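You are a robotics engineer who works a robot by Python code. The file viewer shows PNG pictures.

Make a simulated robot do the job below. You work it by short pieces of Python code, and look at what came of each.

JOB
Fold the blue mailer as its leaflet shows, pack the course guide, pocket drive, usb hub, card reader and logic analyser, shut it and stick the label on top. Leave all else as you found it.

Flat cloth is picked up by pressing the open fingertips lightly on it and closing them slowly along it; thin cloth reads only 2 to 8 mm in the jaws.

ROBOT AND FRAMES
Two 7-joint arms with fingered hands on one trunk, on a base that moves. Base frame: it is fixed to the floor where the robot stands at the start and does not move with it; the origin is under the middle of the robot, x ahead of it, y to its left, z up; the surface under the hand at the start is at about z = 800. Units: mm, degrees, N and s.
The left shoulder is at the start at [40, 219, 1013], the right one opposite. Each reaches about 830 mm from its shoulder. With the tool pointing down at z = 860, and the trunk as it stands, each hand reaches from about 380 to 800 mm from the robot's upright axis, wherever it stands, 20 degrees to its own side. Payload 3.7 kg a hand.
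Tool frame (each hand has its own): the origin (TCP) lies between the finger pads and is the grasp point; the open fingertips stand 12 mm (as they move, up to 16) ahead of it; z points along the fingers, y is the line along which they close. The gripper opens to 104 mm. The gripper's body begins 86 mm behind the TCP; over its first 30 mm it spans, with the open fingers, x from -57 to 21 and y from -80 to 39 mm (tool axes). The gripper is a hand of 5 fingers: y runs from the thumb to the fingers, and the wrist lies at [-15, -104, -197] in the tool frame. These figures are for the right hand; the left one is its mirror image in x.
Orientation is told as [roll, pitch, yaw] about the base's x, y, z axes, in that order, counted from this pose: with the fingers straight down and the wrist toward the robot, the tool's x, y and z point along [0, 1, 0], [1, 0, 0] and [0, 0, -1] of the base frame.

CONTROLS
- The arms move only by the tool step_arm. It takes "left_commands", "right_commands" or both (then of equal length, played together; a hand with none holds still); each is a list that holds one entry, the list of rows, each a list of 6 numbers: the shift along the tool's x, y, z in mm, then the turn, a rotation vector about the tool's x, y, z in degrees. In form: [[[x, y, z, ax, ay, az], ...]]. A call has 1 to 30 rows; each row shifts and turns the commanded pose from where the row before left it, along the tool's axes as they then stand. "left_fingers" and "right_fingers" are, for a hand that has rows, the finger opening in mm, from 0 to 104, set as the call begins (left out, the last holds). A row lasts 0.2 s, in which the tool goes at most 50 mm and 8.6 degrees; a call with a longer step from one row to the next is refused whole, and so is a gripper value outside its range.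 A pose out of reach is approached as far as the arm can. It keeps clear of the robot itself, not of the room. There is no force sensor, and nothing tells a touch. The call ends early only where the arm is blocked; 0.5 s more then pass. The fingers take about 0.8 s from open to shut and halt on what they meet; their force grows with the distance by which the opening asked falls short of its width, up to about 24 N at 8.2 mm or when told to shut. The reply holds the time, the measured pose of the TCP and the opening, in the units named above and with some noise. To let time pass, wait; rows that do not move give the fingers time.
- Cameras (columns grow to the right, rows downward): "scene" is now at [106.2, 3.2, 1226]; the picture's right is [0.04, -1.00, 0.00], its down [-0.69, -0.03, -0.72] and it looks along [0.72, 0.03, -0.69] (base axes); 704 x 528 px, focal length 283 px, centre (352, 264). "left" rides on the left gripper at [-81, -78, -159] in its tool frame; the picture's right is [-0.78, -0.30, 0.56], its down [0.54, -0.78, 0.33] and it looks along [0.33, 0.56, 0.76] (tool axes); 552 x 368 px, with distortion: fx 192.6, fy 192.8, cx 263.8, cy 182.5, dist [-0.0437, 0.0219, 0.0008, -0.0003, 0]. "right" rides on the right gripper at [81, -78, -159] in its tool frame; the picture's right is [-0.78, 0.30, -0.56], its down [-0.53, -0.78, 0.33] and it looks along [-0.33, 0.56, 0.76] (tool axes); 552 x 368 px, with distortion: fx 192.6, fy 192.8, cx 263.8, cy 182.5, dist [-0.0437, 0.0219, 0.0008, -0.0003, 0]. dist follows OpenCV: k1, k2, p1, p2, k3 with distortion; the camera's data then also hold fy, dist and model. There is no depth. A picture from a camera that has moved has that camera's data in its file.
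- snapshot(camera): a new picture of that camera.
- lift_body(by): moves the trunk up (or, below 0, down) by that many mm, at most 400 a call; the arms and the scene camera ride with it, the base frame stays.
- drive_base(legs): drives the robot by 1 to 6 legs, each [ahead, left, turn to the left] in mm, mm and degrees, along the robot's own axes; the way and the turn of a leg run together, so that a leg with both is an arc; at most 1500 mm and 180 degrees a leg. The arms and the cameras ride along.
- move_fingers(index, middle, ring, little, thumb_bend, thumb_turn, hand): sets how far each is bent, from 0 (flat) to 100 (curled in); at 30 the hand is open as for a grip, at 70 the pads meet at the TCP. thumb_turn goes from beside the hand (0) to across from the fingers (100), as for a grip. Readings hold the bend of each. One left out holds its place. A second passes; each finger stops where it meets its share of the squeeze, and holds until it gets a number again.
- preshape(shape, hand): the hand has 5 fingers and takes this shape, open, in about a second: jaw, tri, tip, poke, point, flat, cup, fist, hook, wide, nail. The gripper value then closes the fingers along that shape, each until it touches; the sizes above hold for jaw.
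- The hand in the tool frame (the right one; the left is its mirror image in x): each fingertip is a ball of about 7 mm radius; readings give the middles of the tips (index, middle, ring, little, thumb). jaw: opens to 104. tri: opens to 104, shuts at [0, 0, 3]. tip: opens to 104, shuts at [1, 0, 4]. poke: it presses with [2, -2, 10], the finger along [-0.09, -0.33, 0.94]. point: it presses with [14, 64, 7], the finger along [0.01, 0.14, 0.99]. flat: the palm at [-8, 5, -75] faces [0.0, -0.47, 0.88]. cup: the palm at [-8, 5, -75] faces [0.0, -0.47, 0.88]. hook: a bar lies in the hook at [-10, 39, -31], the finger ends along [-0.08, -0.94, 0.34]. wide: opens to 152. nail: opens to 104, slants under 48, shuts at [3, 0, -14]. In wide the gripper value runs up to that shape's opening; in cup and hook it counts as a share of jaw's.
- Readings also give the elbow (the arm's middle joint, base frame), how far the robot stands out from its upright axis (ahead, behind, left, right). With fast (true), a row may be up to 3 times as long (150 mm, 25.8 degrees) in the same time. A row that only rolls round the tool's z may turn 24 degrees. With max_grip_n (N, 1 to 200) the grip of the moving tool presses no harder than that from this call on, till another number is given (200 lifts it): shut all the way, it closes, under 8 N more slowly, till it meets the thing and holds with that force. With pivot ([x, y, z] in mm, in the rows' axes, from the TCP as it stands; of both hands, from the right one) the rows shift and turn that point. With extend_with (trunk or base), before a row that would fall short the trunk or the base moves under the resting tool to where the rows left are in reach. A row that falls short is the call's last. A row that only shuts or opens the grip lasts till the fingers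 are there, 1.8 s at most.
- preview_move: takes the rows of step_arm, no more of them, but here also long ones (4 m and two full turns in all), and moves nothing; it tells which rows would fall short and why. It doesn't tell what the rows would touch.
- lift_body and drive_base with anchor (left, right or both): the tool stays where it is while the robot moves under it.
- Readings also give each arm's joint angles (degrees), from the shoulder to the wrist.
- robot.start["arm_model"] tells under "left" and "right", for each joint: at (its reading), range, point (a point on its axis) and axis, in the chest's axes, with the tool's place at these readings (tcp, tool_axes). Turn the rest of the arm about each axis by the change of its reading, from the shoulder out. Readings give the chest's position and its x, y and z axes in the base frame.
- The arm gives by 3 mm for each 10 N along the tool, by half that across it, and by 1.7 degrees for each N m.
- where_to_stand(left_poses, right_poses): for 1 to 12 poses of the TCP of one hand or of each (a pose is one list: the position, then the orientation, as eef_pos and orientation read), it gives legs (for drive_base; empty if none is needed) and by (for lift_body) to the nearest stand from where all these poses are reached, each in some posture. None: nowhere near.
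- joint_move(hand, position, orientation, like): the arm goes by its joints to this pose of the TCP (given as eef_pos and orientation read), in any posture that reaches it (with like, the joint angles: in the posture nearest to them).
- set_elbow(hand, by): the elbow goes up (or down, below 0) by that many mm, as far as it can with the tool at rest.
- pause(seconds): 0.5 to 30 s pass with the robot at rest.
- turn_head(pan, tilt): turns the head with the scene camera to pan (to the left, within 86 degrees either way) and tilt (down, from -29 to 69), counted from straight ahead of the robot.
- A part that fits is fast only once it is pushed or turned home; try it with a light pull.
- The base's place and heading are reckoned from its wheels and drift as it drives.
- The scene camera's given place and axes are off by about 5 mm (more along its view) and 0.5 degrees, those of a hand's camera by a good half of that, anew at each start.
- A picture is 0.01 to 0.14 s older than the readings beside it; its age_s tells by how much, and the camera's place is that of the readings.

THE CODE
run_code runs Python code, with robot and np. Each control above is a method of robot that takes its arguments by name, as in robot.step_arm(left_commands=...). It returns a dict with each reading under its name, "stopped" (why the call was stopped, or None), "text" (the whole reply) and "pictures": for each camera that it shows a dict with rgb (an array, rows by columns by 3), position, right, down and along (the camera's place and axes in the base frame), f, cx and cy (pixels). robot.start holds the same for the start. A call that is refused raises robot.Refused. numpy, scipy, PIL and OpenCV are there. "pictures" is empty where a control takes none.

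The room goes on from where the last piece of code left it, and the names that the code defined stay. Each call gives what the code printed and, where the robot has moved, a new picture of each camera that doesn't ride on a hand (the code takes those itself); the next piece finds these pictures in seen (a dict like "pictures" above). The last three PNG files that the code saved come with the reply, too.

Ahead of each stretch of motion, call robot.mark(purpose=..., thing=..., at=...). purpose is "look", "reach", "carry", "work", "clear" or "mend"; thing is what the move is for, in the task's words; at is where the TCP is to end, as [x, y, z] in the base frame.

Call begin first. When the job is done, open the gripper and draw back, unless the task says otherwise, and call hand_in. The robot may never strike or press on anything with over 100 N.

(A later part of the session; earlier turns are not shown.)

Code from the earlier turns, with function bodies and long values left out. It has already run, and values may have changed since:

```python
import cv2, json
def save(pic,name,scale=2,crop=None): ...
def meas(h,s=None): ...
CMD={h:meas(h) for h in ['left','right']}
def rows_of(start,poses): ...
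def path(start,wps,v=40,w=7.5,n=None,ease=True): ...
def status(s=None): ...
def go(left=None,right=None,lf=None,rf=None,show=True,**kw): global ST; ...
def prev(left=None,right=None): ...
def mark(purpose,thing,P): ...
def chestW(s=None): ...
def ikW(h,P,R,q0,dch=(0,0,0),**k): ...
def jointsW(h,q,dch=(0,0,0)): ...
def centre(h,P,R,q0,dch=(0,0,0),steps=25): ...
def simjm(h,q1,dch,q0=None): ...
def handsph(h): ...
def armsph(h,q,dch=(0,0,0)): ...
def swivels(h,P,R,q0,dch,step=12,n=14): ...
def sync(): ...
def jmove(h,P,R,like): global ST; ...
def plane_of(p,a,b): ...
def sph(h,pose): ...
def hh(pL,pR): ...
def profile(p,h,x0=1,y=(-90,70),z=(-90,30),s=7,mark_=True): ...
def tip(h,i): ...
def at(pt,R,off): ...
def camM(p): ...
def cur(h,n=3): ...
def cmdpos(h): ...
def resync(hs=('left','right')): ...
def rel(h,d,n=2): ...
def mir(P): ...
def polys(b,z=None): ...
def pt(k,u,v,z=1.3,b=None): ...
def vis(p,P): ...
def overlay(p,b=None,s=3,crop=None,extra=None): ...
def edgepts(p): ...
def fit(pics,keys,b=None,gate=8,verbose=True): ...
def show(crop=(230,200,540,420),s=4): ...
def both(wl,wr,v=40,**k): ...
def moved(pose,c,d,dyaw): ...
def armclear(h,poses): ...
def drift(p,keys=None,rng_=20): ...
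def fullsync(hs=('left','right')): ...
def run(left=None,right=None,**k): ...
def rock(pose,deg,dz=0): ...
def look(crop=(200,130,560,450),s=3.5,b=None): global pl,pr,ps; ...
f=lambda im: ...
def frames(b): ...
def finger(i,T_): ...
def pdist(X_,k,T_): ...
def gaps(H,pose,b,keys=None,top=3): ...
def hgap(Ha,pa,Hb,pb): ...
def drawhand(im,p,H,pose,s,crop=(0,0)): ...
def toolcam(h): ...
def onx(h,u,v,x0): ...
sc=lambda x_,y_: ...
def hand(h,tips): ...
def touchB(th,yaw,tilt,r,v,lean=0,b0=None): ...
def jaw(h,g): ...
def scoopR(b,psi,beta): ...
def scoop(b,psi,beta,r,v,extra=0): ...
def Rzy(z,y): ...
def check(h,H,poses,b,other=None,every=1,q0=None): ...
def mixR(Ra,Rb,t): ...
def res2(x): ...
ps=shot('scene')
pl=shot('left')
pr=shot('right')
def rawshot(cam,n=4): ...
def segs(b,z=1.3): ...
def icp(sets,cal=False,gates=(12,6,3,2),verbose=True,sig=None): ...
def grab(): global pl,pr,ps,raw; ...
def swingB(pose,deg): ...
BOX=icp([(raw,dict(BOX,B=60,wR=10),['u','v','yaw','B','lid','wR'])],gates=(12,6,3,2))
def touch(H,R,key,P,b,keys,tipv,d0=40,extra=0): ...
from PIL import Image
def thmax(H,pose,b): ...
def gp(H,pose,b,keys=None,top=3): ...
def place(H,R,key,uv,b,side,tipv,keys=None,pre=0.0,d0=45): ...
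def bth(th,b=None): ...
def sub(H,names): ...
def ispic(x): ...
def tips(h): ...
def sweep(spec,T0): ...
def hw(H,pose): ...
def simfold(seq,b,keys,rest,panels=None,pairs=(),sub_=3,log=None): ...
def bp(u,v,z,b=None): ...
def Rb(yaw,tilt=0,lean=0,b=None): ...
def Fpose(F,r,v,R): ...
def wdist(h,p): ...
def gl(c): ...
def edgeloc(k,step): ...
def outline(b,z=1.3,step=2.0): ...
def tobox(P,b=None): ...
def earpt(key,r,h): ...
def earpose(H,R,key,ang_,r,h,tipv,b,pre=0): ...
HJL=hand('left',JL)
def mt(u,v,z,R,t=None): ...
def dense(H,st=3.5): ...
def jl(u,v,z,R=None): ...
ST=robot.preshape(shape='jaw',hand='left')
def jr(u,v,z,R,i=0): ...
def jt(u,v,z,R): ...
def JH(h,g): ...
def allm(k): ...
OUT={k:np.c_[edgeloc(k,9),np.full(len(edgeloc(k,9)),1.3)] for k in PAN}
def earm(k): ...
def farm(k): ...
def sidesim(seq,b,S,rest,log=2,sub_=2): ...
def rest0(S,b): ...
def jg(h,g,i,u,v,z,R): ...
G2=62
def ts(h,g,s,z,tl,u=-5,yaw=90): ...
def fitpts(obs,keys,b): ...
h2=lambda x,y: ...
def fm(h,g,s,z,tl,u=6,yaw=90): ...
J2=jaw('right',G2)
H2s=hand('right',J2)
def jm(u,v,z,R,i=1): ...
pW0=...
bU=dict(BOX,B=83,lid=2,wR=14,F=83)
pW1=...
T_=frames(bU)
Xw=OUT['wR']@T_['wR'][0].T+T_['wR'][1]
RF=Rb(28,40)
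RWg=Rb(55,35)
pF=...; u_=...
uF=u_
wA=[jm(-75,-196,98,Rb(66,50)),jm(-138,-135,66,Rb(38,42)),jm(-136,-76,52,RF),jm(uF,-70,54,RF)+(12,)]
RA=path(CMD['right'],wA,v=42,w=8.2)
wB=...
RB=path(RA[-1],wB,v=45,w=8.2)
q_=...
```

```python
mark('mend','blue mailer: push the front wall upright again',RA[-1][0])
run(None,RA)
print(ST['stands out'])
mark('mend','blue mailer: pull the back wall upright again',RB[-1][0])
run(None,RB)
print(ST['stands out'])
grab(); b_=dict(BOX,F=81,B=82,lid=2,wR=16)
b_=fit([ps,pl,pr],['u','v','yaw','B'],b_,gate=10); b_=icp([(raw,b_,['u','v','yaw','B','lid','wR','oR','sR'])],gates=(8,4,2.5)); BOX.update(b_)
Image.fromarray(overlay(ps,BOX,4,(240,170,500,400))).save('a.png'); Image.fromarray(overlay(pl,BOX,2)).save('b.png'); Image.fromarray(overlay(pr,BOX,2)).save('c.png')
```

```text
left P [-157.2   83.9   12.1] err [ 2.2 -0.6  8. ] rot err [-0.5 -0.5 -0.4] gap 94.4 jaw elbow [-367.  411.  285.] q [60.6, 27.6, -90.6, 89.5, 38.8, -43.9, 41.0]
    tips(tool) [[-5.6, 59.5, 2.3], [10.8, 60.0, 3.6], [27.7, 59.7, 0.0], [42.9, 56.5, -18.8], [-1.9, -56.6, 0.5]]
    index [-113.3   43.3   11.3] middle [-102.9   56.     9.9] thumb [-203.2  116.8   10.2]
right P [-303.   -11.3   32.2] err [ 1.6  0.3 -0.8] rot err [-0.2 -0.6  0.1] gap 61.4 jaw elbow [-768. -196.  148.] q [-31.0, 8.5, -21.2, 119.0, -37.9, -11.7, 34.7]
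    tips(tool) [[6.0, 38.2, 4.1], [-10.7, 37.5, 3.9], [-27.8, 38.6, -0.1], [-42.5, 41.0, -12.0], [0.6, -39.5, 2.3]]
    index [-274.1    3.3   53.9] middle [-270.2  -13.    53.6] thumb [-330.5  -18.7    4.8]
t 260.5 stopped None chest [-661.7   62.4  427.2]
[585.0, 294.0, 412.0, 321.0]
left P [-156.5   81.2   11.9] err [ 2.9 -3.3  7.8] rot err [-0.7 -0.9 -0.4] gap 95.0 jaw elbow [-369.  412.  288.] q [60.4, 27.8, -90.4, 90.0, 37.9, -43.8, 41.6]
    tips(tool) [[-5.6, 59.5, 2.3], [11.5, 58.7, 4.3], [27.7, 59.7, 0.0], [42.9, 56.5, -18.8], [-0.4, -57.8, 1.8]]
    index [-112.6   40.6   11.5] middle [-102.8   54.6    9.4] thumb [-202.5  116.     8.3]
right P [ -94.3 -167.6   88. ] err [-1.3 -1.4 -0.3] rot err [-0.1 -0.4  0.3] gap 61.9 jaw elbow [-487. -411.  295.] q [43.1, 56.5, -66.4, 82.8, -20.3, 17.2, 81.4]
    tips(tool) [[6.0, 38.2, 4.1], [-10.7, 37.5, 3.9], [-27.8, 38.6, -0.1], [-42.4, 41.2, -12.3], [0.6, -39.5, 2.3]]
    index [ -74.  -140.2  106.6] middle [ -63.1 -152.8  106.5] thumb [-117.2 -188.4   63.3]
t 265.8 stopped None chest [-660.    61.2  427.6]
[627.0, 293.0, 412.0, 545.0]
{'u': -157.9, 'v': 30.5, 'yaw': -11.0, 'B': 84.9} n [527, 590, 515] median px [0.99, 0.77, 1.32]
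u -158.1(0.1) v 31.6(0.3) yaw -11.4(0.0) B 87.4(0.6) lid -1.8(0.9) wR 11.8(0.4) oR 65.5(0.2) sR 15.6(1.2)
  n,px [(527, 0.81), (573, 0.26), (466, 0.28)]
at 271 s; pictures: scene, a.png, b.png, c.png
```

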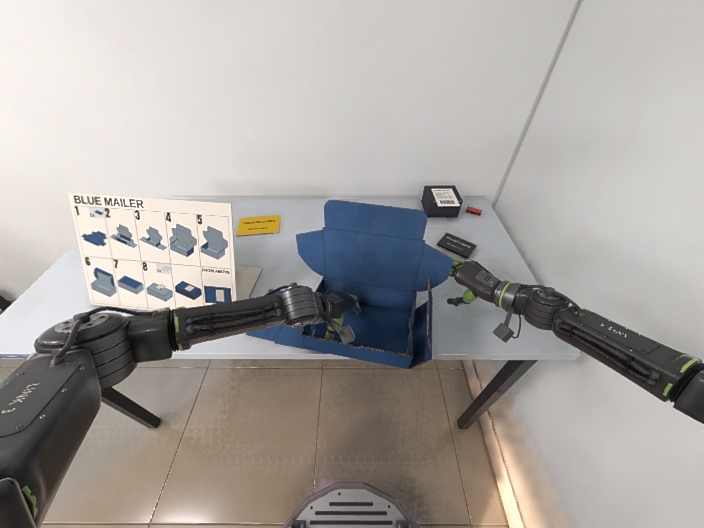

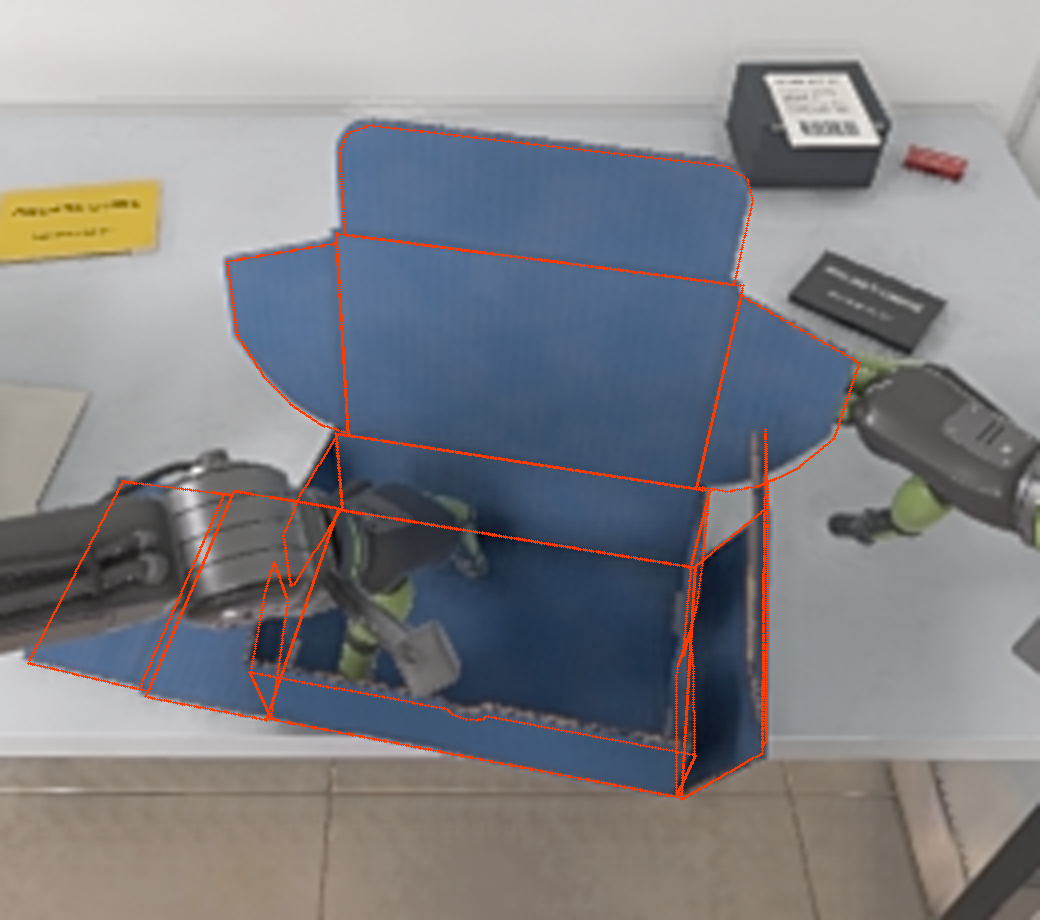

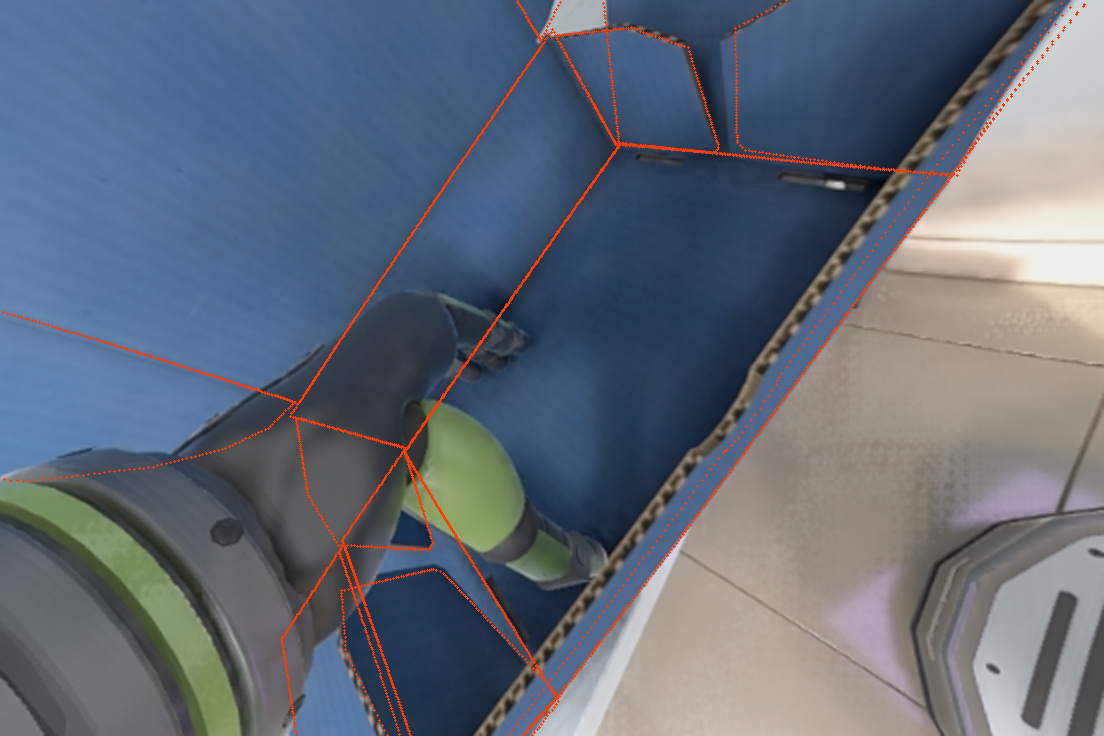

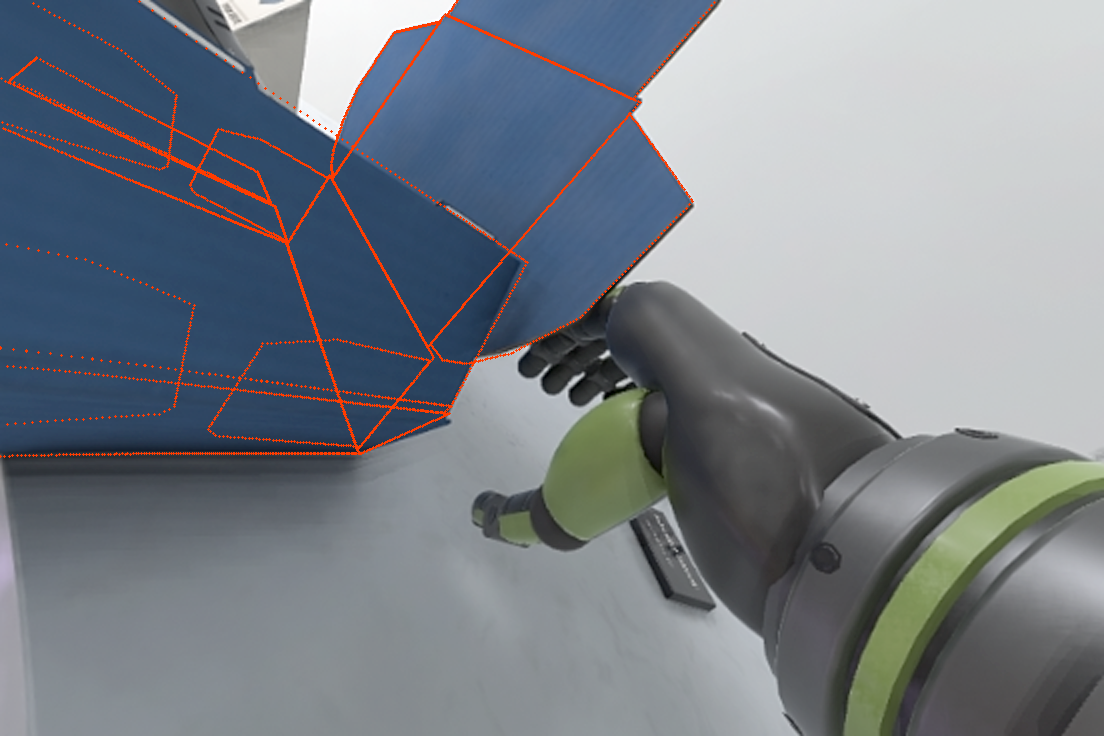

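```python
BOX.update(F=84,oR=64,sR=20,iR=21)
def rollpose(h,g,o,phi,r,u=-4,b=None,yaw=90,press=0):
    S='R' if h=='right' else 'L'; sg=-1 if h=='right' else 1
    b=dict(b or BOX,**{'o'+S:o,'s'+S:phi/2,'i'+S:phi/2}); J=jaw(h,g)
    sz=lambda P:np.array([sg*tobox(P,b)[1]-125.5,P[2]])
    Fp=sz(pt('i'+S,0,sg*(209.5+r),1.3-8.5+press,b))
    D=np.linalg.norm(J[1,1:]-J[4,1:]); best=None
    for hh in np.arange(90,10,-0.25):
        Tp=sz(pt('o'+S,0,sg*(125.5+hh),1.3-9.1,b)); e=abs(np.linalg.norm(Fp-Tp)-D)
        if hh<(Fp[1] if phi>150 else 200)+25 and (best is None or e<best[0]-1e-6) : best=(e,hh,Tp)
    e,hh,Tp=best; d=Fp-Tp
    tl=np.degrees(np.arctan2(d[1],-d[0]))+np.degrees(np.arctan2(J[1,2]-J[4,2],J[1,1]-J[4,1]))
    return jg(h,g,4,u,sg*(125.5+Tp[0]),Tp[1],Rb(-sg*yaw,tl)),(round(hh),round(tl),round(e,1),Fp.round().tolist())
for g_,L__ in [(74,[(64,41,60),(75,41,61),(86,41,62),(86,60,60),(86,80,58),(86,98,56)]),(50,[(86,98,52),(86,115,51),(86,130,50)]),(26,[(87,140,48),(88,155,47)])]:
    for o,ph,r__ in L__:
        p_,inf=rollpose('right',g_,o,ph,r__)
        bb=dict(BOX,oR=o,sR=ph/2,iR=ph/2,B=76)
        print(g_,o,ph,r__,inf,[x[:3] for x in gaps(hand('right',jaw('right',g_)),p_,bb,top=4)])
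```

```text
74 64 41 60 (58, 87, np.float64(0.0), [27.0, 136.0]) [(-46.5, 'table', 'wrist'), (-0.0, 'iR', 'middle3'), (0.0, 'oR', 'thumb3'), (12.4, 'sR', 'thumb3')]
74 75 41 61 (60, 75, np.float64(0.1), [1.0, 139.0]) [(0.0, 'iR', 'middle3'), (0.0, 'oR', 'thumb3'), (1.7, 'table', 'wrist'), (11.3, 'sR', 'thumb3')]
74 86 41 62 (61, 64, np.float64(0.1), [-27.0, 137.0]) [(-0.0, 'iR', 'middle3'), (0.0, 'oR', 'thumb3'), (10.4, 'sR', 'thumb3'), (14.5, 'eFR', 'thumb3')]
74 86 60 60 (56, 52, np.float64(0.0), [-42.0, 123.0]) [(0.0, 'iR', 'middle3'), (0.0, 'oR', 'thumb3'), (14.1, 'eFR', 'thumb3'), (14.5, 'sR', 'thumb3')]
74 86 80 58 (46, 44, np.float64(0.0), [-52.0, 104.0]) [(0.0, 'iR', 'middle3'), (0.0, 'oR', 'thumb3'), (13.1, 'eFR', 'thumb3'), (15.9, 'eBR', 'thumb3')]
74 86 98 56 (30, 42, np.float64(0.1), [-55.0, 86.0]) [(-0.0, 'iR', 'middle3'), (0.0, 'oR', 'thumb3'), (11.6, 'eFR', 'thumb3'), (12.3, 'eBR', 'thumb3')]
50 86 98 52 (83, 5, np.float64(2.2), [-51.0, 86.0]) [(-0.3, 'iR', 'middle3'), (1.3, 'oR', 'thumb3'), (1.3, 'sR', 'thumb3'), (20.6, 'eFR', 'thumb3')]
50 86 115 51 (64, 9, np.float64(0.0), [-50.0, 70.0]) [(-0.0, 'iR', 'middle3'), (-0.0, 'oR', 'thumb3'), (6.0, 'sR', 'thumb3'), (14.8, 'eFR', 'thumb3')]
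50 86 130 50 (82, -19, np.float64(0.0), [-45.0, 58.0]) [(0.0, 'iR', 'middle3'), (0.6, 'oR', 'thumb3'), (0.6, 'sR', 'thumb3'), (19.8, 'eFR', 'thumb3')]
26 87 140 48 (49, 5, np.float64(11.6), [-40.0, 50.0]) [(-8.4, 'iR', 'index3'), (0.0, 'oR', 'thumb3'), (11.6, 'eFR', 'index3'), (13.5, 'sR', 'thumb2')]
26 88 155 47 (40, 4, np.float64(2.0), [-32.0, 41.0]) [(-1.8, 'iR', 'middle3'), (-0.0, 'oR', 'thumb3'), (11.2, 'eFR', 'thumb3'), (13.6, 'sR', 'thumb2')]
at 271 s; pictures: none, as the robot has not moved
```

```python
def rollpose(h,g,o,phi,r,u=-4,b=None,yaw=90,press=0):
    S='R' if h=='right' else 'L'; sg=-1 if h=='right' else 1
    b=dict(b or BOX,**{'o'+S:o,'s'+S:phi/2,'i'+S:phi/2}); J=jaw(h,g)
    sz=lambda P:np.array([sg*tobox(P,b)[1]-125.5,P[2]])
    Fp=sz(pt('i'+S,0,sg*(209.5+r),1.3-8.5+press,b))
    D=np.linalg.norm(J[1,1:]-J[4,1:])
    hs=np.arange(10,90,0.25); Ts=np.array([sz(pt('o'+S,0,sg*(125.5+hh),1.3-9.1,b)) for hh in (10,90)])
    Ts=Ts[0]+(Ts[1]-Ts[0])*((hs-10)/80)[:,None]; ds=np.linalg.norm(Ts-Fp,axis=1); m=int(ds.argmin())
    i=int(np.abs(ds[:m+1]-D).argmin()); Tp=Ts[i]; d=Fp-Tp
    tl=np.degrees(np.arctan2(d[1],-d[0]))+np.degrees(np.arctan2(J[1,2]-J[4,2],J[1,1]-J[4,1]))
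    return jg(h,g,4,u,sg*(125.5+Tp[0]),Tp[1],Rb(-sg*yaw,tl)),(round(hs[i]),round(tl),round(float(ds[i]-D),1),Fp.round().tolist())
for g_,L__ in [(62,[(86,46,60),(86,62,56),(86,80,53),(86,95,50),(86,105,49)]),(44,[(86,110,44),(86,120,43),(86,132,43)]),(26,[(87,138,39),(88,148,40),(88,156,42)])]:
    for o,ph,r__ in L__:
        p_,inf=rollpose('right',g_,o,ph,r__)
        bb=dict(BOX,oR=o,sR=ph/2,iR=ph/2,B=76)
        print(g_,o,ph,r__,inf,[x[:3] for x in gaps(hand('right',jaw('right',g_)),p_,bb,top=4)])
```

```text
62 86 46 60 (73, 55, -0.1, [-30.0, 133.0]) [(0.0, 'iR', 'middle3'), (-0.0, 'oR', 'thumb3'), (1.2, 'sR', 'thumb3'), (16.2, 'eFR', 'thumb3')]
62 86 62 56 (68, 46, 0.1, [-40.0, 119.0]) [(-0.0, 'iR', 'middle3'), (-0.0, 'oR', 'thumb3'), (4.8, 'sR', 'thumb3'), (15.2, 'eFR', 'thumb3')]
62 86 80 53 (59, 38, -0.0, [-47.0, 103.0]) [(0.0, 'iR', 'middle3'), (-0.0, 'oR', 'thumb3'), (12.0, 'sR', 'thumb3'), (14.3, 'eFR', 'thumb3')]
62 86 95 50 (46, 38, 0.0, [-49.0, 89.0]) [(-0.0, 'iR', 'middle3'), (-0.0, 'oR', 'thumb3'), (13.0, 'eFR', 'thumb3'), (15.7, 'eBR', 'thumb3')]
62 86 105 49 (36, 38, 0.0, [-49.0, 80.0]) [(-0.0, 'iR', 'middle3'), (0.0, 'oR', 'thumb3'), (12.1, 'eFR', 'thumb3'), (13.5, 'eBR', 'thumb3')]
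44 86 110 44 (74, 5, 0.1, [-44.0, 77.0]) [(-0.0, 'iR', 'middle3'), (-0.0, 'oR', 'thumb3'), (0.6, 'sR', 'thumb3'), (16.6, 'eFR', 'thumb3')]
44 86 120 43 (50, 22, 0.0, [-42.0, 69.0]) [(-0.0, 'iR', 'middle3'), (-0.0, 'oR', 'thumb3'), (13.5, 'eFR', 'thumb3'), (16.8, 'eBR', 'thumb3')]
44 86 132 43 (32, 32, 0.0, [-39.0, 60.0]) [(-0.0, 'iR', 'middle3'), (0.0, 'oR', 'thumb3'), (11.8, 'eFR', 'thumb3'), (12.8, 'eBR', 'thumb3')]
26 87 138 39 (57, 5, 6.6, [-35.0, 58.0]) [(-4.9, 'iR', 'middle3'), (0.0, 'oR', 'thumb3'), (10.7, 'sR', 'thumb3'), (11.2, 'eFR', 'index3')]
26 88 148 40 (50, 4, 2.7, [-32.0, 51.0]) [(-2.3, 'iR', 'middle3'), (-0.0, 'oR', 'thumb3'), (11.8, 'eFR', 'thumb3'), (13.5, 'sR', 'thumb2')]
26 88 156 42 (37, 15, -0.0, [-29.0, 45.0]) [(0.0, 'iR', 'middle3'), (-0.0, 'oR', 'thumb3'), (11.0, 'eFR', 'thumb3'), (13.0, 'eBR', 'thumb3')]
at 271 s; pictures: none, as the robot has not moved
```

```python
G3=66; J3=jaw('right',G3); H3=hand('right',J3)
wC=[jm(150,-165,102,RWg,0),jm(165,-205,100,RWg,0),jm(90,-205,118,Rb(70,46),0),ts('right',G3,78,64,57)]
RC=path(CMD['right'],wC,v=34,w=8)
print([gaps(H3,p_,dict(BOX,B=74),top=1)[0][:3] for p_ in RC],armclear('right',RC)[0])
mark('reach','blue mailer: right side wall',RC[-1][0])
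run(None,RC,rf=G3)
grab(); b_=dict(BOX,B=75,wR=10)
b_=fit([ps,pl,pr],['B'],b_,gate=15); b_=icp([(raw,b_,['u','v','yaw','B','lid','oR','sR'])],gates=(8,4,2.5)); BOX.update(b_)
Image.fromarray(overlay(ps,BOX,4,(240,170,500,400))).save('a.png'); Image.fromarray(overlay(pl,BOX,2)).save('b.png')
```

```text
[(-10.3, 'wR', 'index1'), (20.8, 'wR', 'index1'), (44.6, 'wR', 'index1'), (31.3, 'wR', 'index2'), (22.3, 'wR', 'index2'), (25.3, 'wR', 'ring2'), (29.7, 'wR', 'little3'), (14.3, 'iR', 'index3'), (4.1, 'iR', 'index3')] [74. 80. 81. 82. 74. 71. 79. 86. 89.]
left P [-156.5   81.9   11.2] err [ 2.8 -2.6  7.1] rot err [-0.7 -0.7 -0.1] gap 93.7 jaw elbow [-371.  413.  286.] q [60.3, 27.8, -90.4, 90.0, 37.9, -43.9, 41.8]
    tips(tool) [[-5.6, 59.5, 2.3], [11.5, 58.7, 4.3], [27.7, 59.7, 0.0], [42.9, 56.5, -18.8], [-1.6, -58.2, 0.2]]
    index [-112.4   41.5   10.7] middle [-102.7   55.6    8.6] thumb [-203.8  115.8    9.3]
right P [-196.5 -146.5   97.1] err [ 2.7  1.  -2. ] rot err [-0.4 -0.3 -0.1] gap 65.0 jaw elbow [-487. -385.  254.] q [35.3, 49.3, -57.5, 62.0, -12.0, 74.3, 61.3]
    tips(tool) [[6.1, 39.4, 4.3], [-11.7, 39.6, 4.1], [-28.0, 39.3, -0.5], [-43.0, 42.2, -12.1], [-0.1, -41.1, 2.5]]
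    index [-197.7 -120.6  127.6] middle [-180.3 -124.2  128. ] thumb [-200.3 -166.7   61.4]
t 273.4 stopped None chest [-660.4   61.5  427.6]
{'B': 75.3} n [514, 678, 275] median px [0.82, 0.75, 1.42]
u -158.2(0.1) v 34.4(0.3) yaw -11.7(0.0) B 71.7(0.6) lid 2.5(0.9) oR 62.7(0.7) sR 15.9(1.0)
  n,px [(510, 0.5), (633, 0.28), (283, 0.39)]
at 278 s; pictures: scene, a.png, b.png
```

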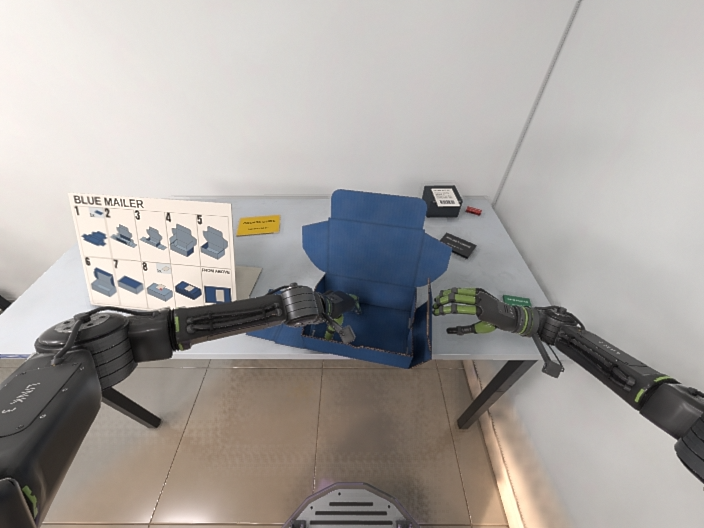

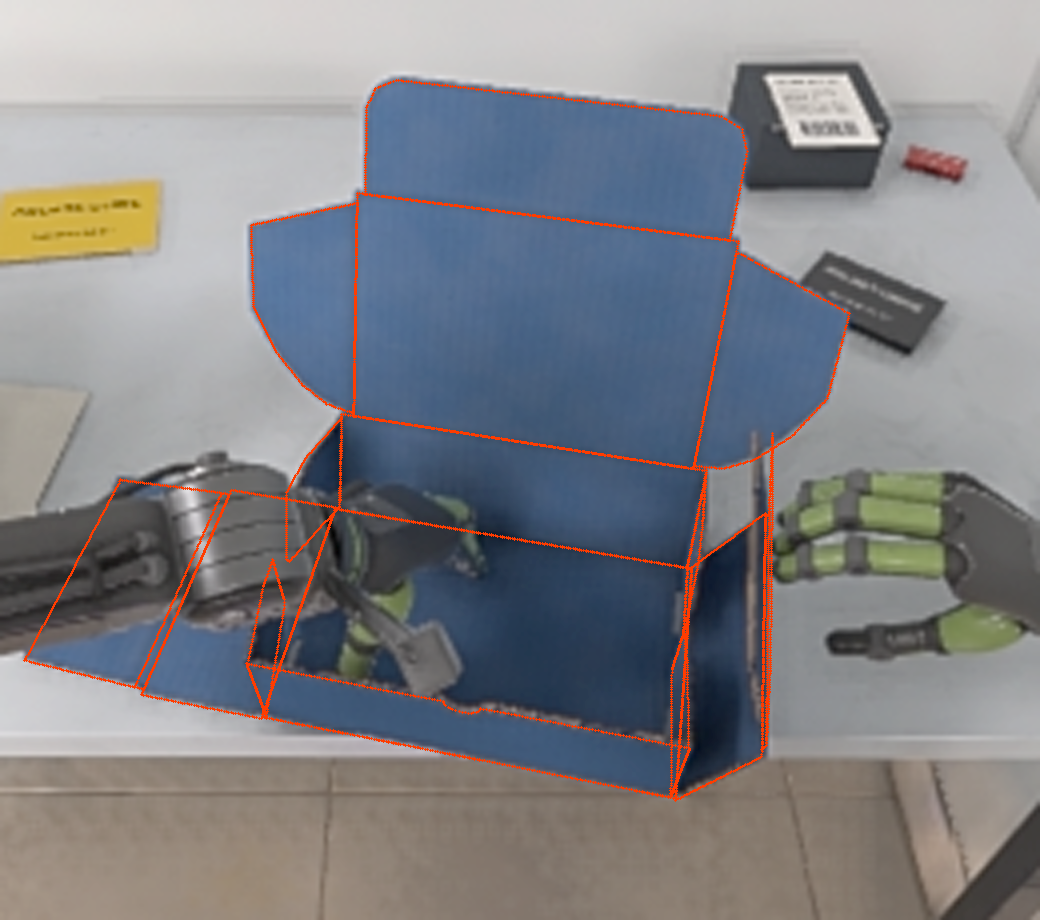

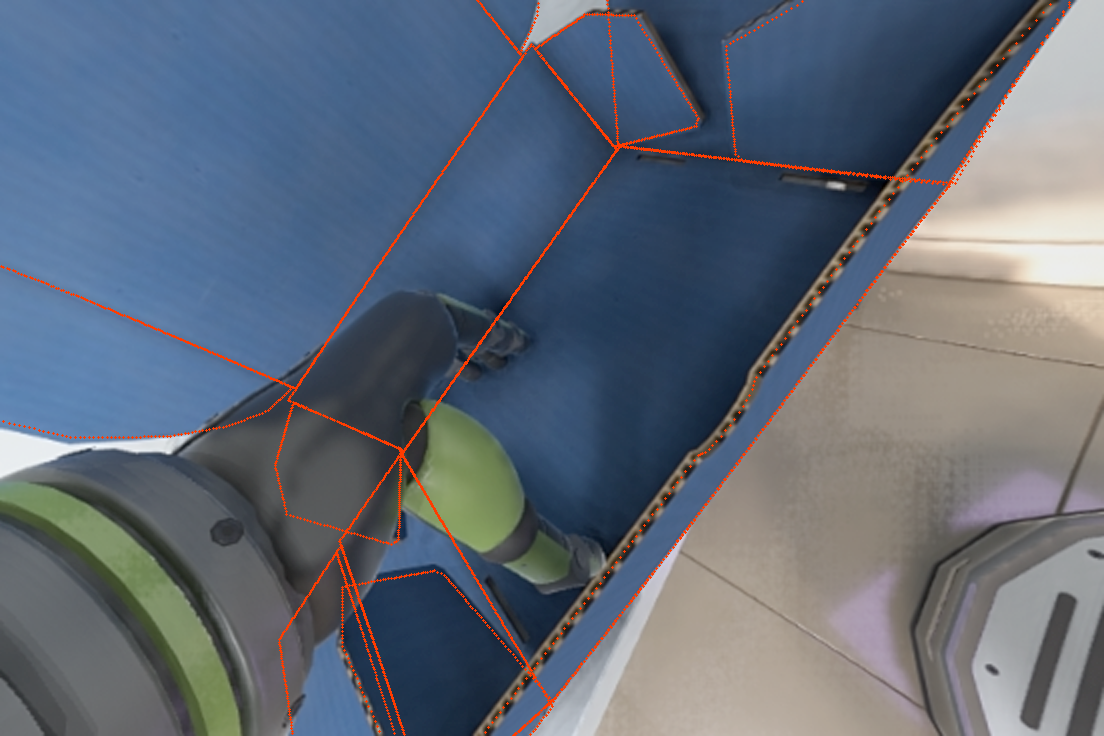

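```python
BOX.update(v=33,B=73,lid=1,F=85)
w_=[ts('right',G3,60,69,57),ts('right',G3,30,70,56),ts('right',G3,17,66,53),ts('right',G3,16,58,45),ts('right',G3,19,50,37)]
R_=path(CMD['right'],w_,v=16,w=6)
print([tobox(p_[0]+p_[1]@J3[1]).round()[1:].tolist() for p_ in R_])
mark('work','blue mailer: roll the right inner wall in',R_[-1][0])
run(None,R_)
print(tobox(tips('right')).round())
grab(); BOX.update(oR=80,sR=42,iR=42)
Image.fromarray(overlay(ps,BOX,4,(240,200,500,400))).save('a.png'); Image.fromarray(overlay(pl,BOX,2)).save('b.png'); Image.fromarray(overlay(pr,BOX,2)).save('c.png')
```

```text
[[-153.0, 133.0], [-137.0, 135.0], [-121.0, 135.0], [-105.0, 134.0], [-91.0, 126.0], [-85.0, 115.0], [-81.0, 103.0], [-80.0, 97.0]]
left P [-157.    82.3   11.5] err [ 2.4 -2.2  7.4] rot err [-0.8 -0.7 -0.1] gap 94.1 jaw elbow [-368.  412.  285.] q [60.4, 27.7, -90.4, 89.8, 38.0, -44.0, 41.8]
    tips(tool) [[-5.6, 59.5, 2.3], [11.5, 58.7, 4.3], [27.7, 59.7, 0.0], [42.9, 56.5, -18.8], [-0.4, -57.2, 1.1]]
    index [-112.9   41.8   11. ] middle [-103.2   55.9    8.9] thumb [-202.7  116.5    8.7]
right P [-184.4  -77.8   78.5] err [ 1.7 -0.3  2.3] rot err [ 0.1 -0.4 -0.1] gap 67.1 jaw elbow [-461. -388.  281.] q [45.3, 50.2, -69.4, 78.8, -28.3, 47.9, 76.8]
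    tips(tool) [[6.1, 39.4, 4.3], [-11.6, 43.2, 4.6], [-28.0, 39.3, -0.5], [-43.0, 42.2, -12.1], [-0.1, -41.1, 2.5]]
    index [-183.6  -43.3   98.9] middle [-165.6  -43.7  101. ] thumb [-190.6 -108.4   51.7]
t 281.0 stopped None chest [-660.1   61.4  427.6]
[[  -9.  -80.   99.]
 [   8.  -77.  101.]
 [  25.  -83.  103.]
 [  40.  -88.  114.]
 [  -3. -145.   52.]]
at 286 s; pictures: scene, a.png, b.png, c.png
```

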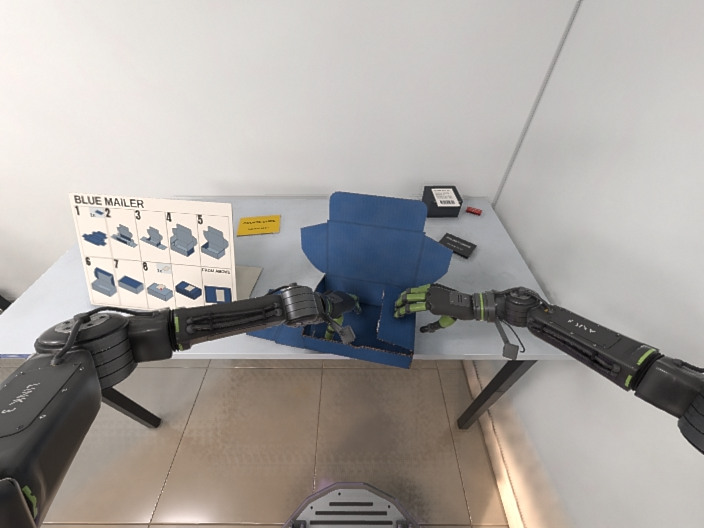

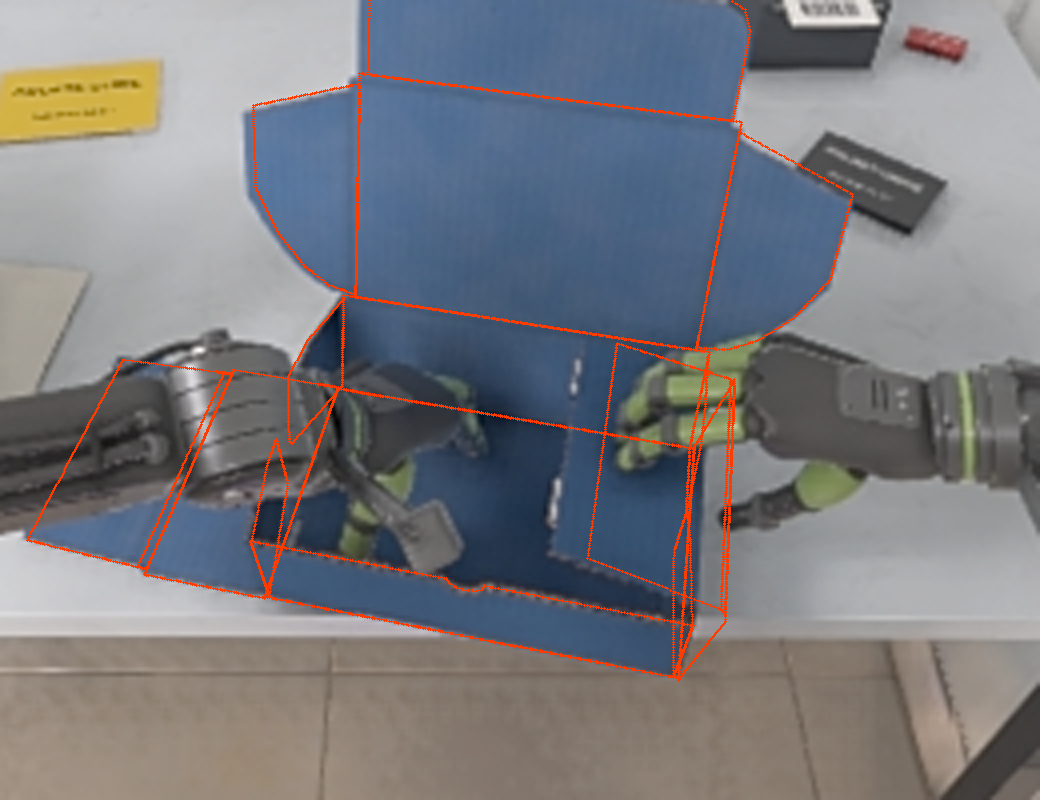

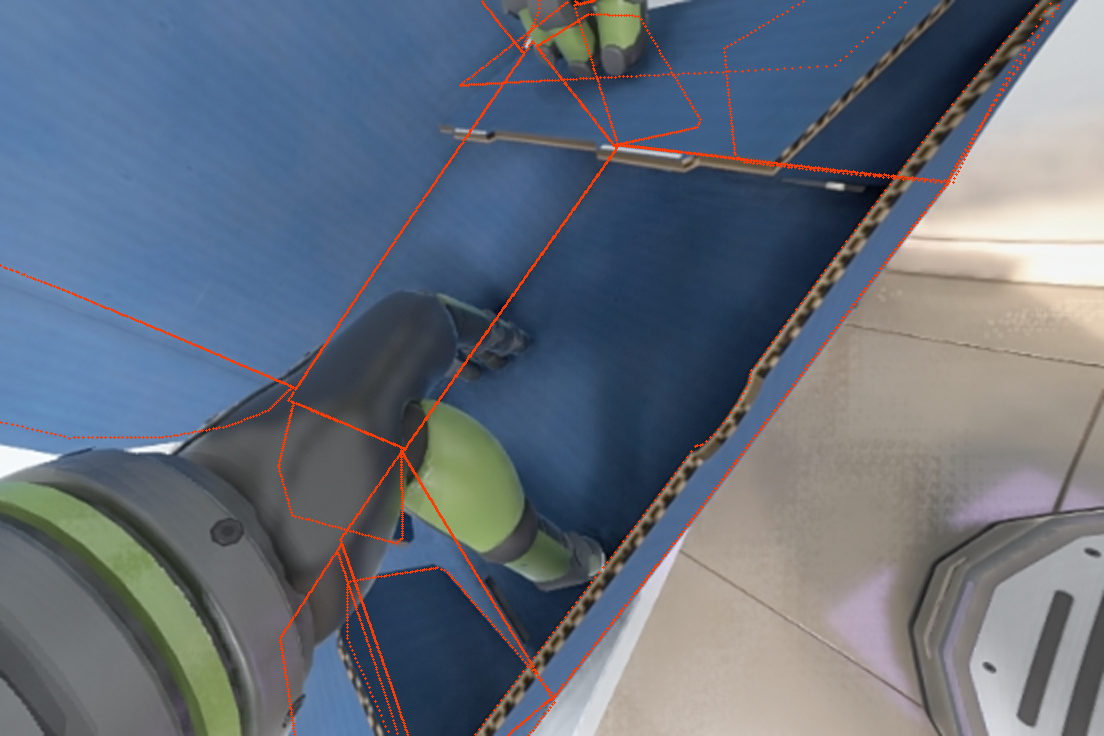

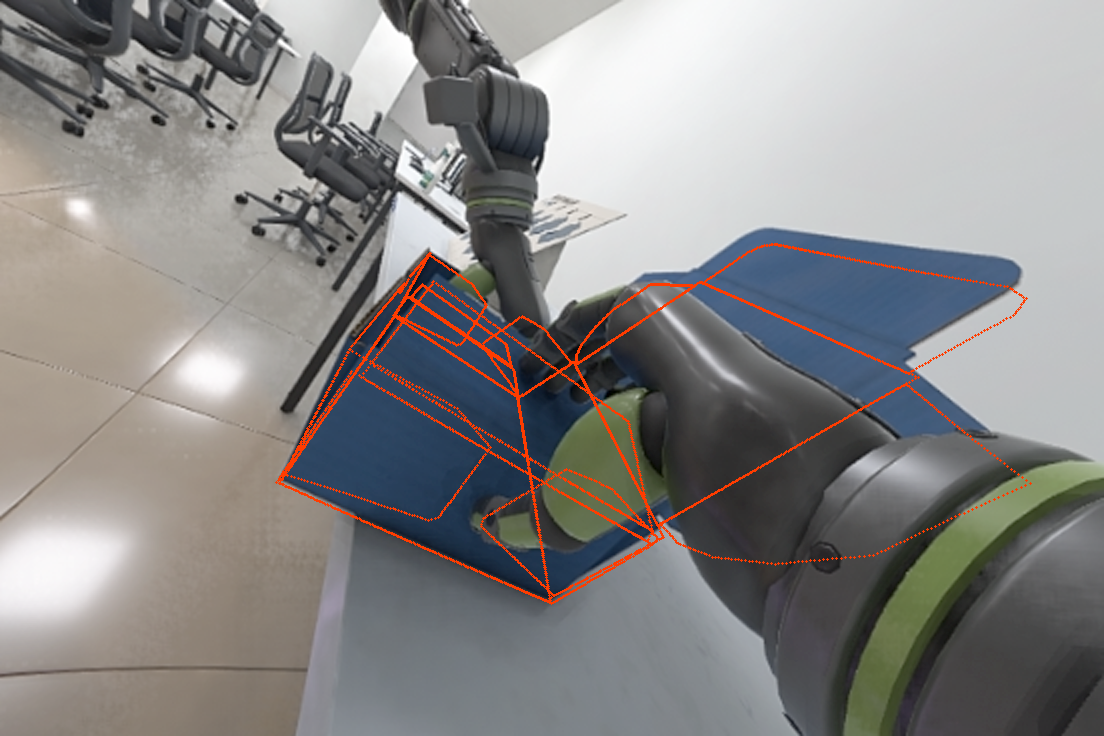

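```python
obs=[(pl,'iR',(-75.5,-285.5),h2(778,171)),(pl,'iR',(75.5,-285.5),h2(440,129)),(ps,'iR',(-75.5,-285.5),(240+549/4,200+553/4)),(ps,'oR',(-83,-203.5),(240+693/4,200+622/4))]
b_=fitpts(obs,['oR','sR','iR'],dict(BOX,oR=90,sR=35,iR=35)); BOX.update(b_)
G4=50; J4=jaw('right',G4)
w_=[ts('right',G4,16,54,26),ts('right',G4,12,53,10),ts('right',G4,15,46,0)]
R_=path(CMD['right'],w_,v=14,w=5.5)
print([tobox(p_[0]+p_[1]@J4[1]).round()[1:].tolist() for p_ in R_])
mark('work','blue mailer: roll the right inner wall in',R_[-1][0])
run(None,R_,rf=G4)
print(tobox(tips('right')).round())
grab(); BOX.update(oR=85,sR=68,iR=68,B=80)
Image.fromarray(overlay(ps,BOX,4,(240,200,500,400))).save('a.png'); save(pl,'b.png',2); save(pr,'c.png',2)
```

```text
{'oR': np.float64(91.8), 'sR': np.float64(58.5), 'iR': np.float64(17.1)} [-1.6 -0.6  1.8  0.   0.1  0.3  0.1 -2.2]
[[-85.0, 89.0], [-84.0, 84.0], [-82.0, 78.0], [-79.0, 73.0], [-75.0, 67.0], [-74.0, 60.0], [-75.0, 50.0], [-76.0, 45.0]]
STOPPED stopped in row 8 (right hand): the arm was blocked; the commanded pose is now the measured one
time_s: 288.8
left_eef_pos: [190.1, 100.7, 813.2]
left_orientation: [0.1, -1.9, -30.6]
left_finger_gap: 90.0
left_shape: jaw
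left_bend: [30.0, 34.0, 30.0, 31.0, 38.0, 97.0]
left_fingertips: [[-5.6, 59.5, 2.3], [9.5, 53.4, 3.7], [27.7, 59.7, 0.0], [42.9, 56.5, -18.8], [-0.2, -55.2, 0.7]]
left_joint angles: [60.3, 27.6, -90.3, 89.9, 37.7, -43.8, 41.6]
left_elbow: [-60.2, 402.1, 1088.2]
right_eef_pos: [189.2, -45.0, 877.0]
right_orientation: [-1.2, -5.1, 85.2]
right_finger_gap: 48.9
right_shape: jaw
right_bend: [50.0, 48.0, 51.0, 51.0, 51.0, 100.0]
right_fingertips: [[5.8, 31.8, 4.0], [-11.7, 34.
left P [-154.5   80.7   12.2] err [ 4.8 -3.8  8.1] rot err [-0.6 -1.  -0.4] gap 90.0 jaw elbow [-367.  410.  287.] q [60.3, 27.6, -90.3, 89.9, 37.7, -43.8, 41.6]
    tips(tool) [[-5.6, 59.5, 2.3], [9.5, 53.4, 3.7], [27.7, 59.7, 0.0], [42.9, 56.5, -18.8], [-0.2, -55.2, 0.7]]
    index [-110.7   40.    11.9] middle [-106.3   55.7   10.3] thumb [-198.4  114.     9.7]
right P [-172.8  -63.9   76. ] err [12.2  7.9 27.4] rot err [ 4.8 -2.2 -0. ] gap 48.9 jaw elbow [-395. -370.  363.] q [74.8, 45.8, -98.1, 89.6, -67.6, 38.2, 127.1]
    tips(tool) [[5.8, 31.8, 4.0], [-11.7, 34.6, 7.0], [-27.4, 32.7, 0.4], [-43.2, 35.0, -12.1], [-0.2, -34.1, 3.0]]
    index [-171.9  -31.3   74.7] middle [-154.1  -31.9   72.3] thumb [-179.3  -96.9   70. ]
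t 288.8 stopped stopped in row 8 (right hand): the arm was blocked; the commanded pose is now the measured one chest [-658.3   61.7  428.1]
[[  -0.  -66.   75.]
 [  17.  -63.   72.]
 [  33.  -65.   79.]
 [  48.  -64.   92.]
 [   6. -131.   70.]]
at 294 s; pictures: scene, a.png, b.png, c.png
```

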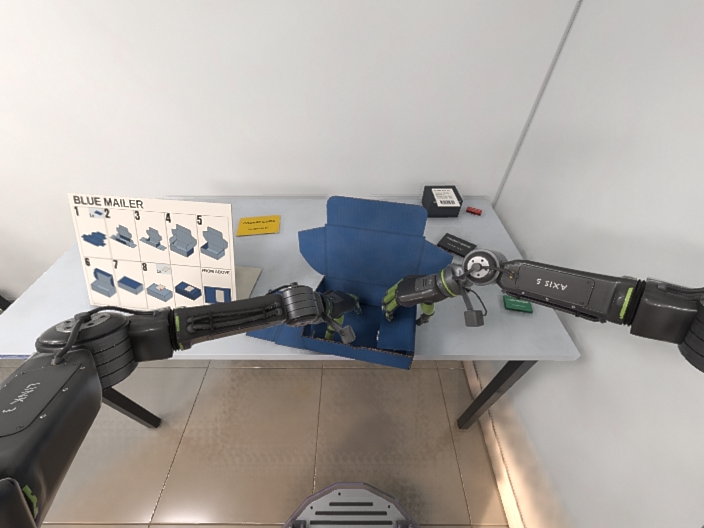

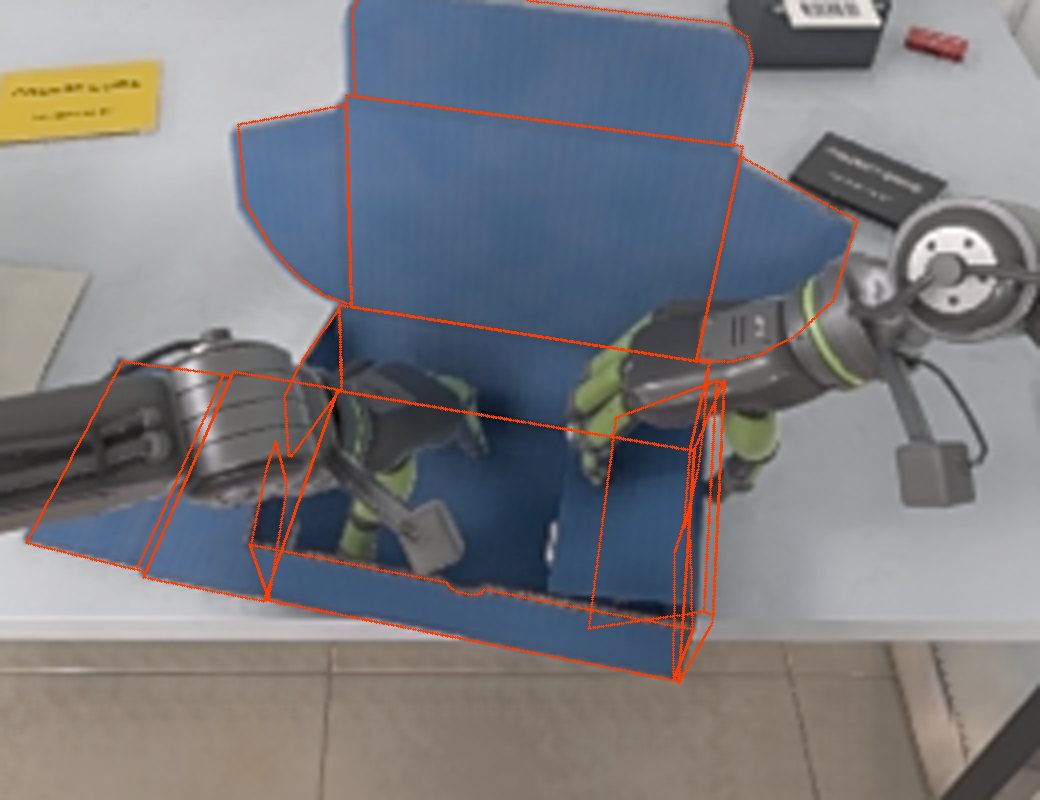

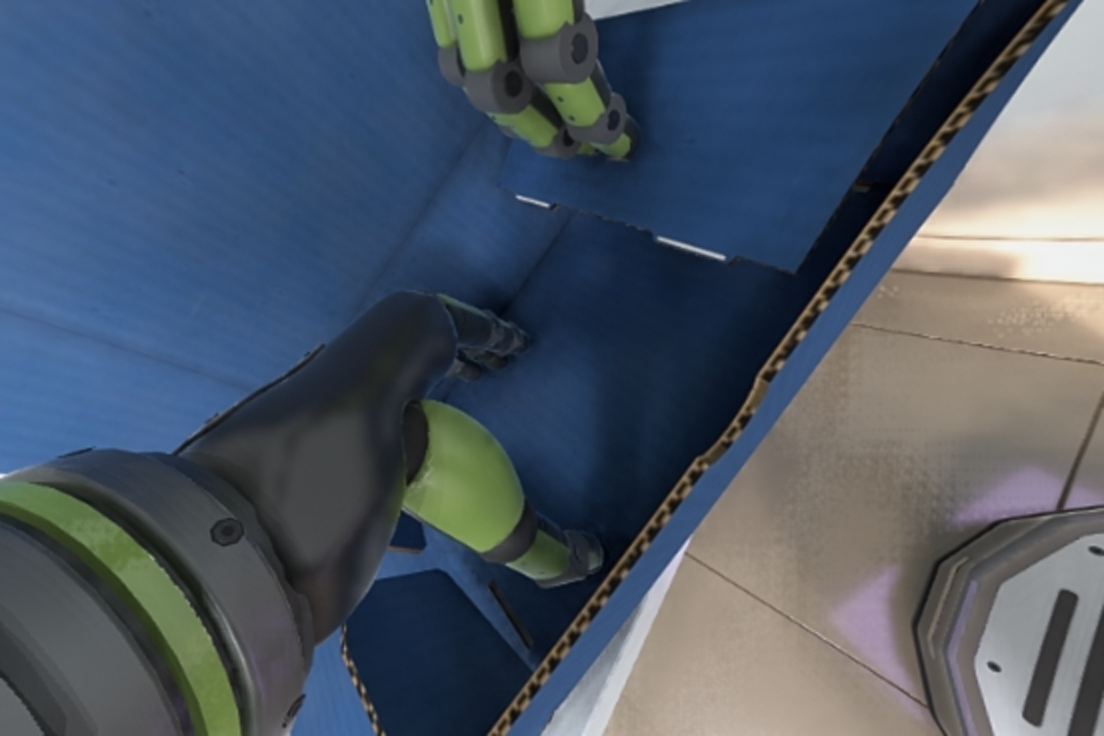

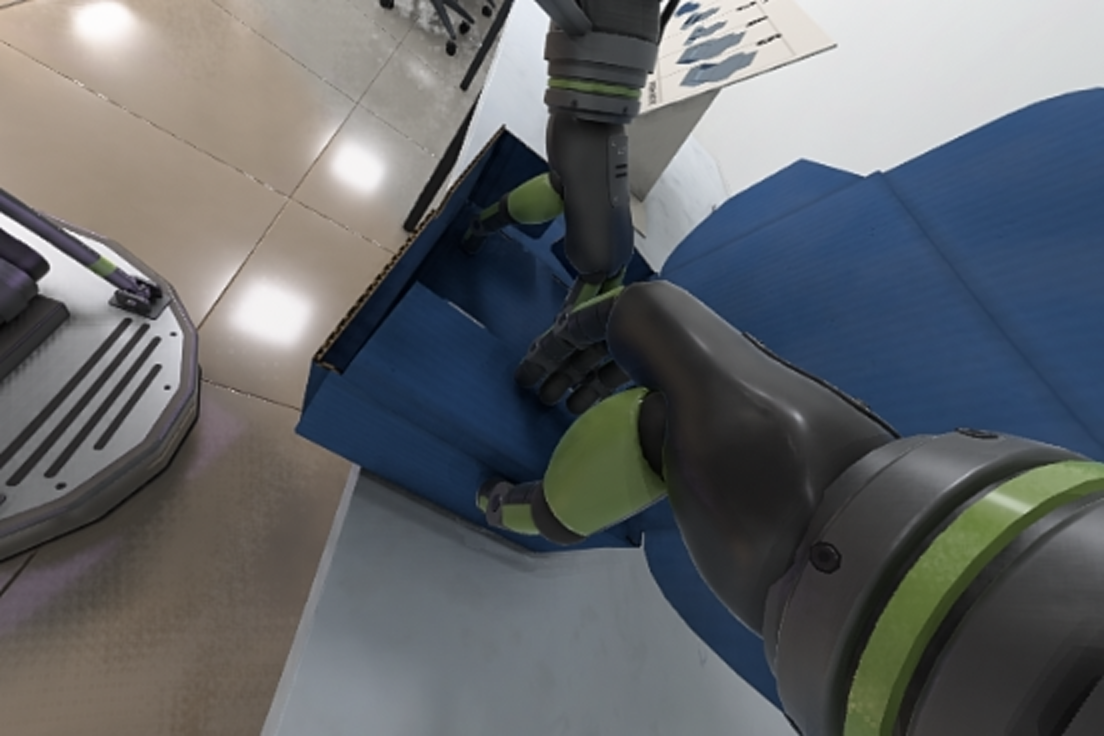

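```python
resync(('right',))
print(CMD['right'][0])
def bright(p,name,crop,s,gam=0.55):
    im=np.asarray(p['rgb'],float)[crop[1]:crop[3],crop[0]:crop[2]]/255
    im=cv2.resize((im**gam*255).astype(np.uint8),None,fx=s,fy=s,interpolation=cv2.INTER_CUBIC); Image.fromarray(im).save(name)
bright(pr,'a.png',(130,110,350,290),5); bright(pl,'b.png',(210,0,552,200),4); bright(ps,'c.png',(360,270,440,380),9)
```

```text
[-176.43  -64.71   79.22]
at 296 s; pictures: scene, a.png, b.png, c.png
```

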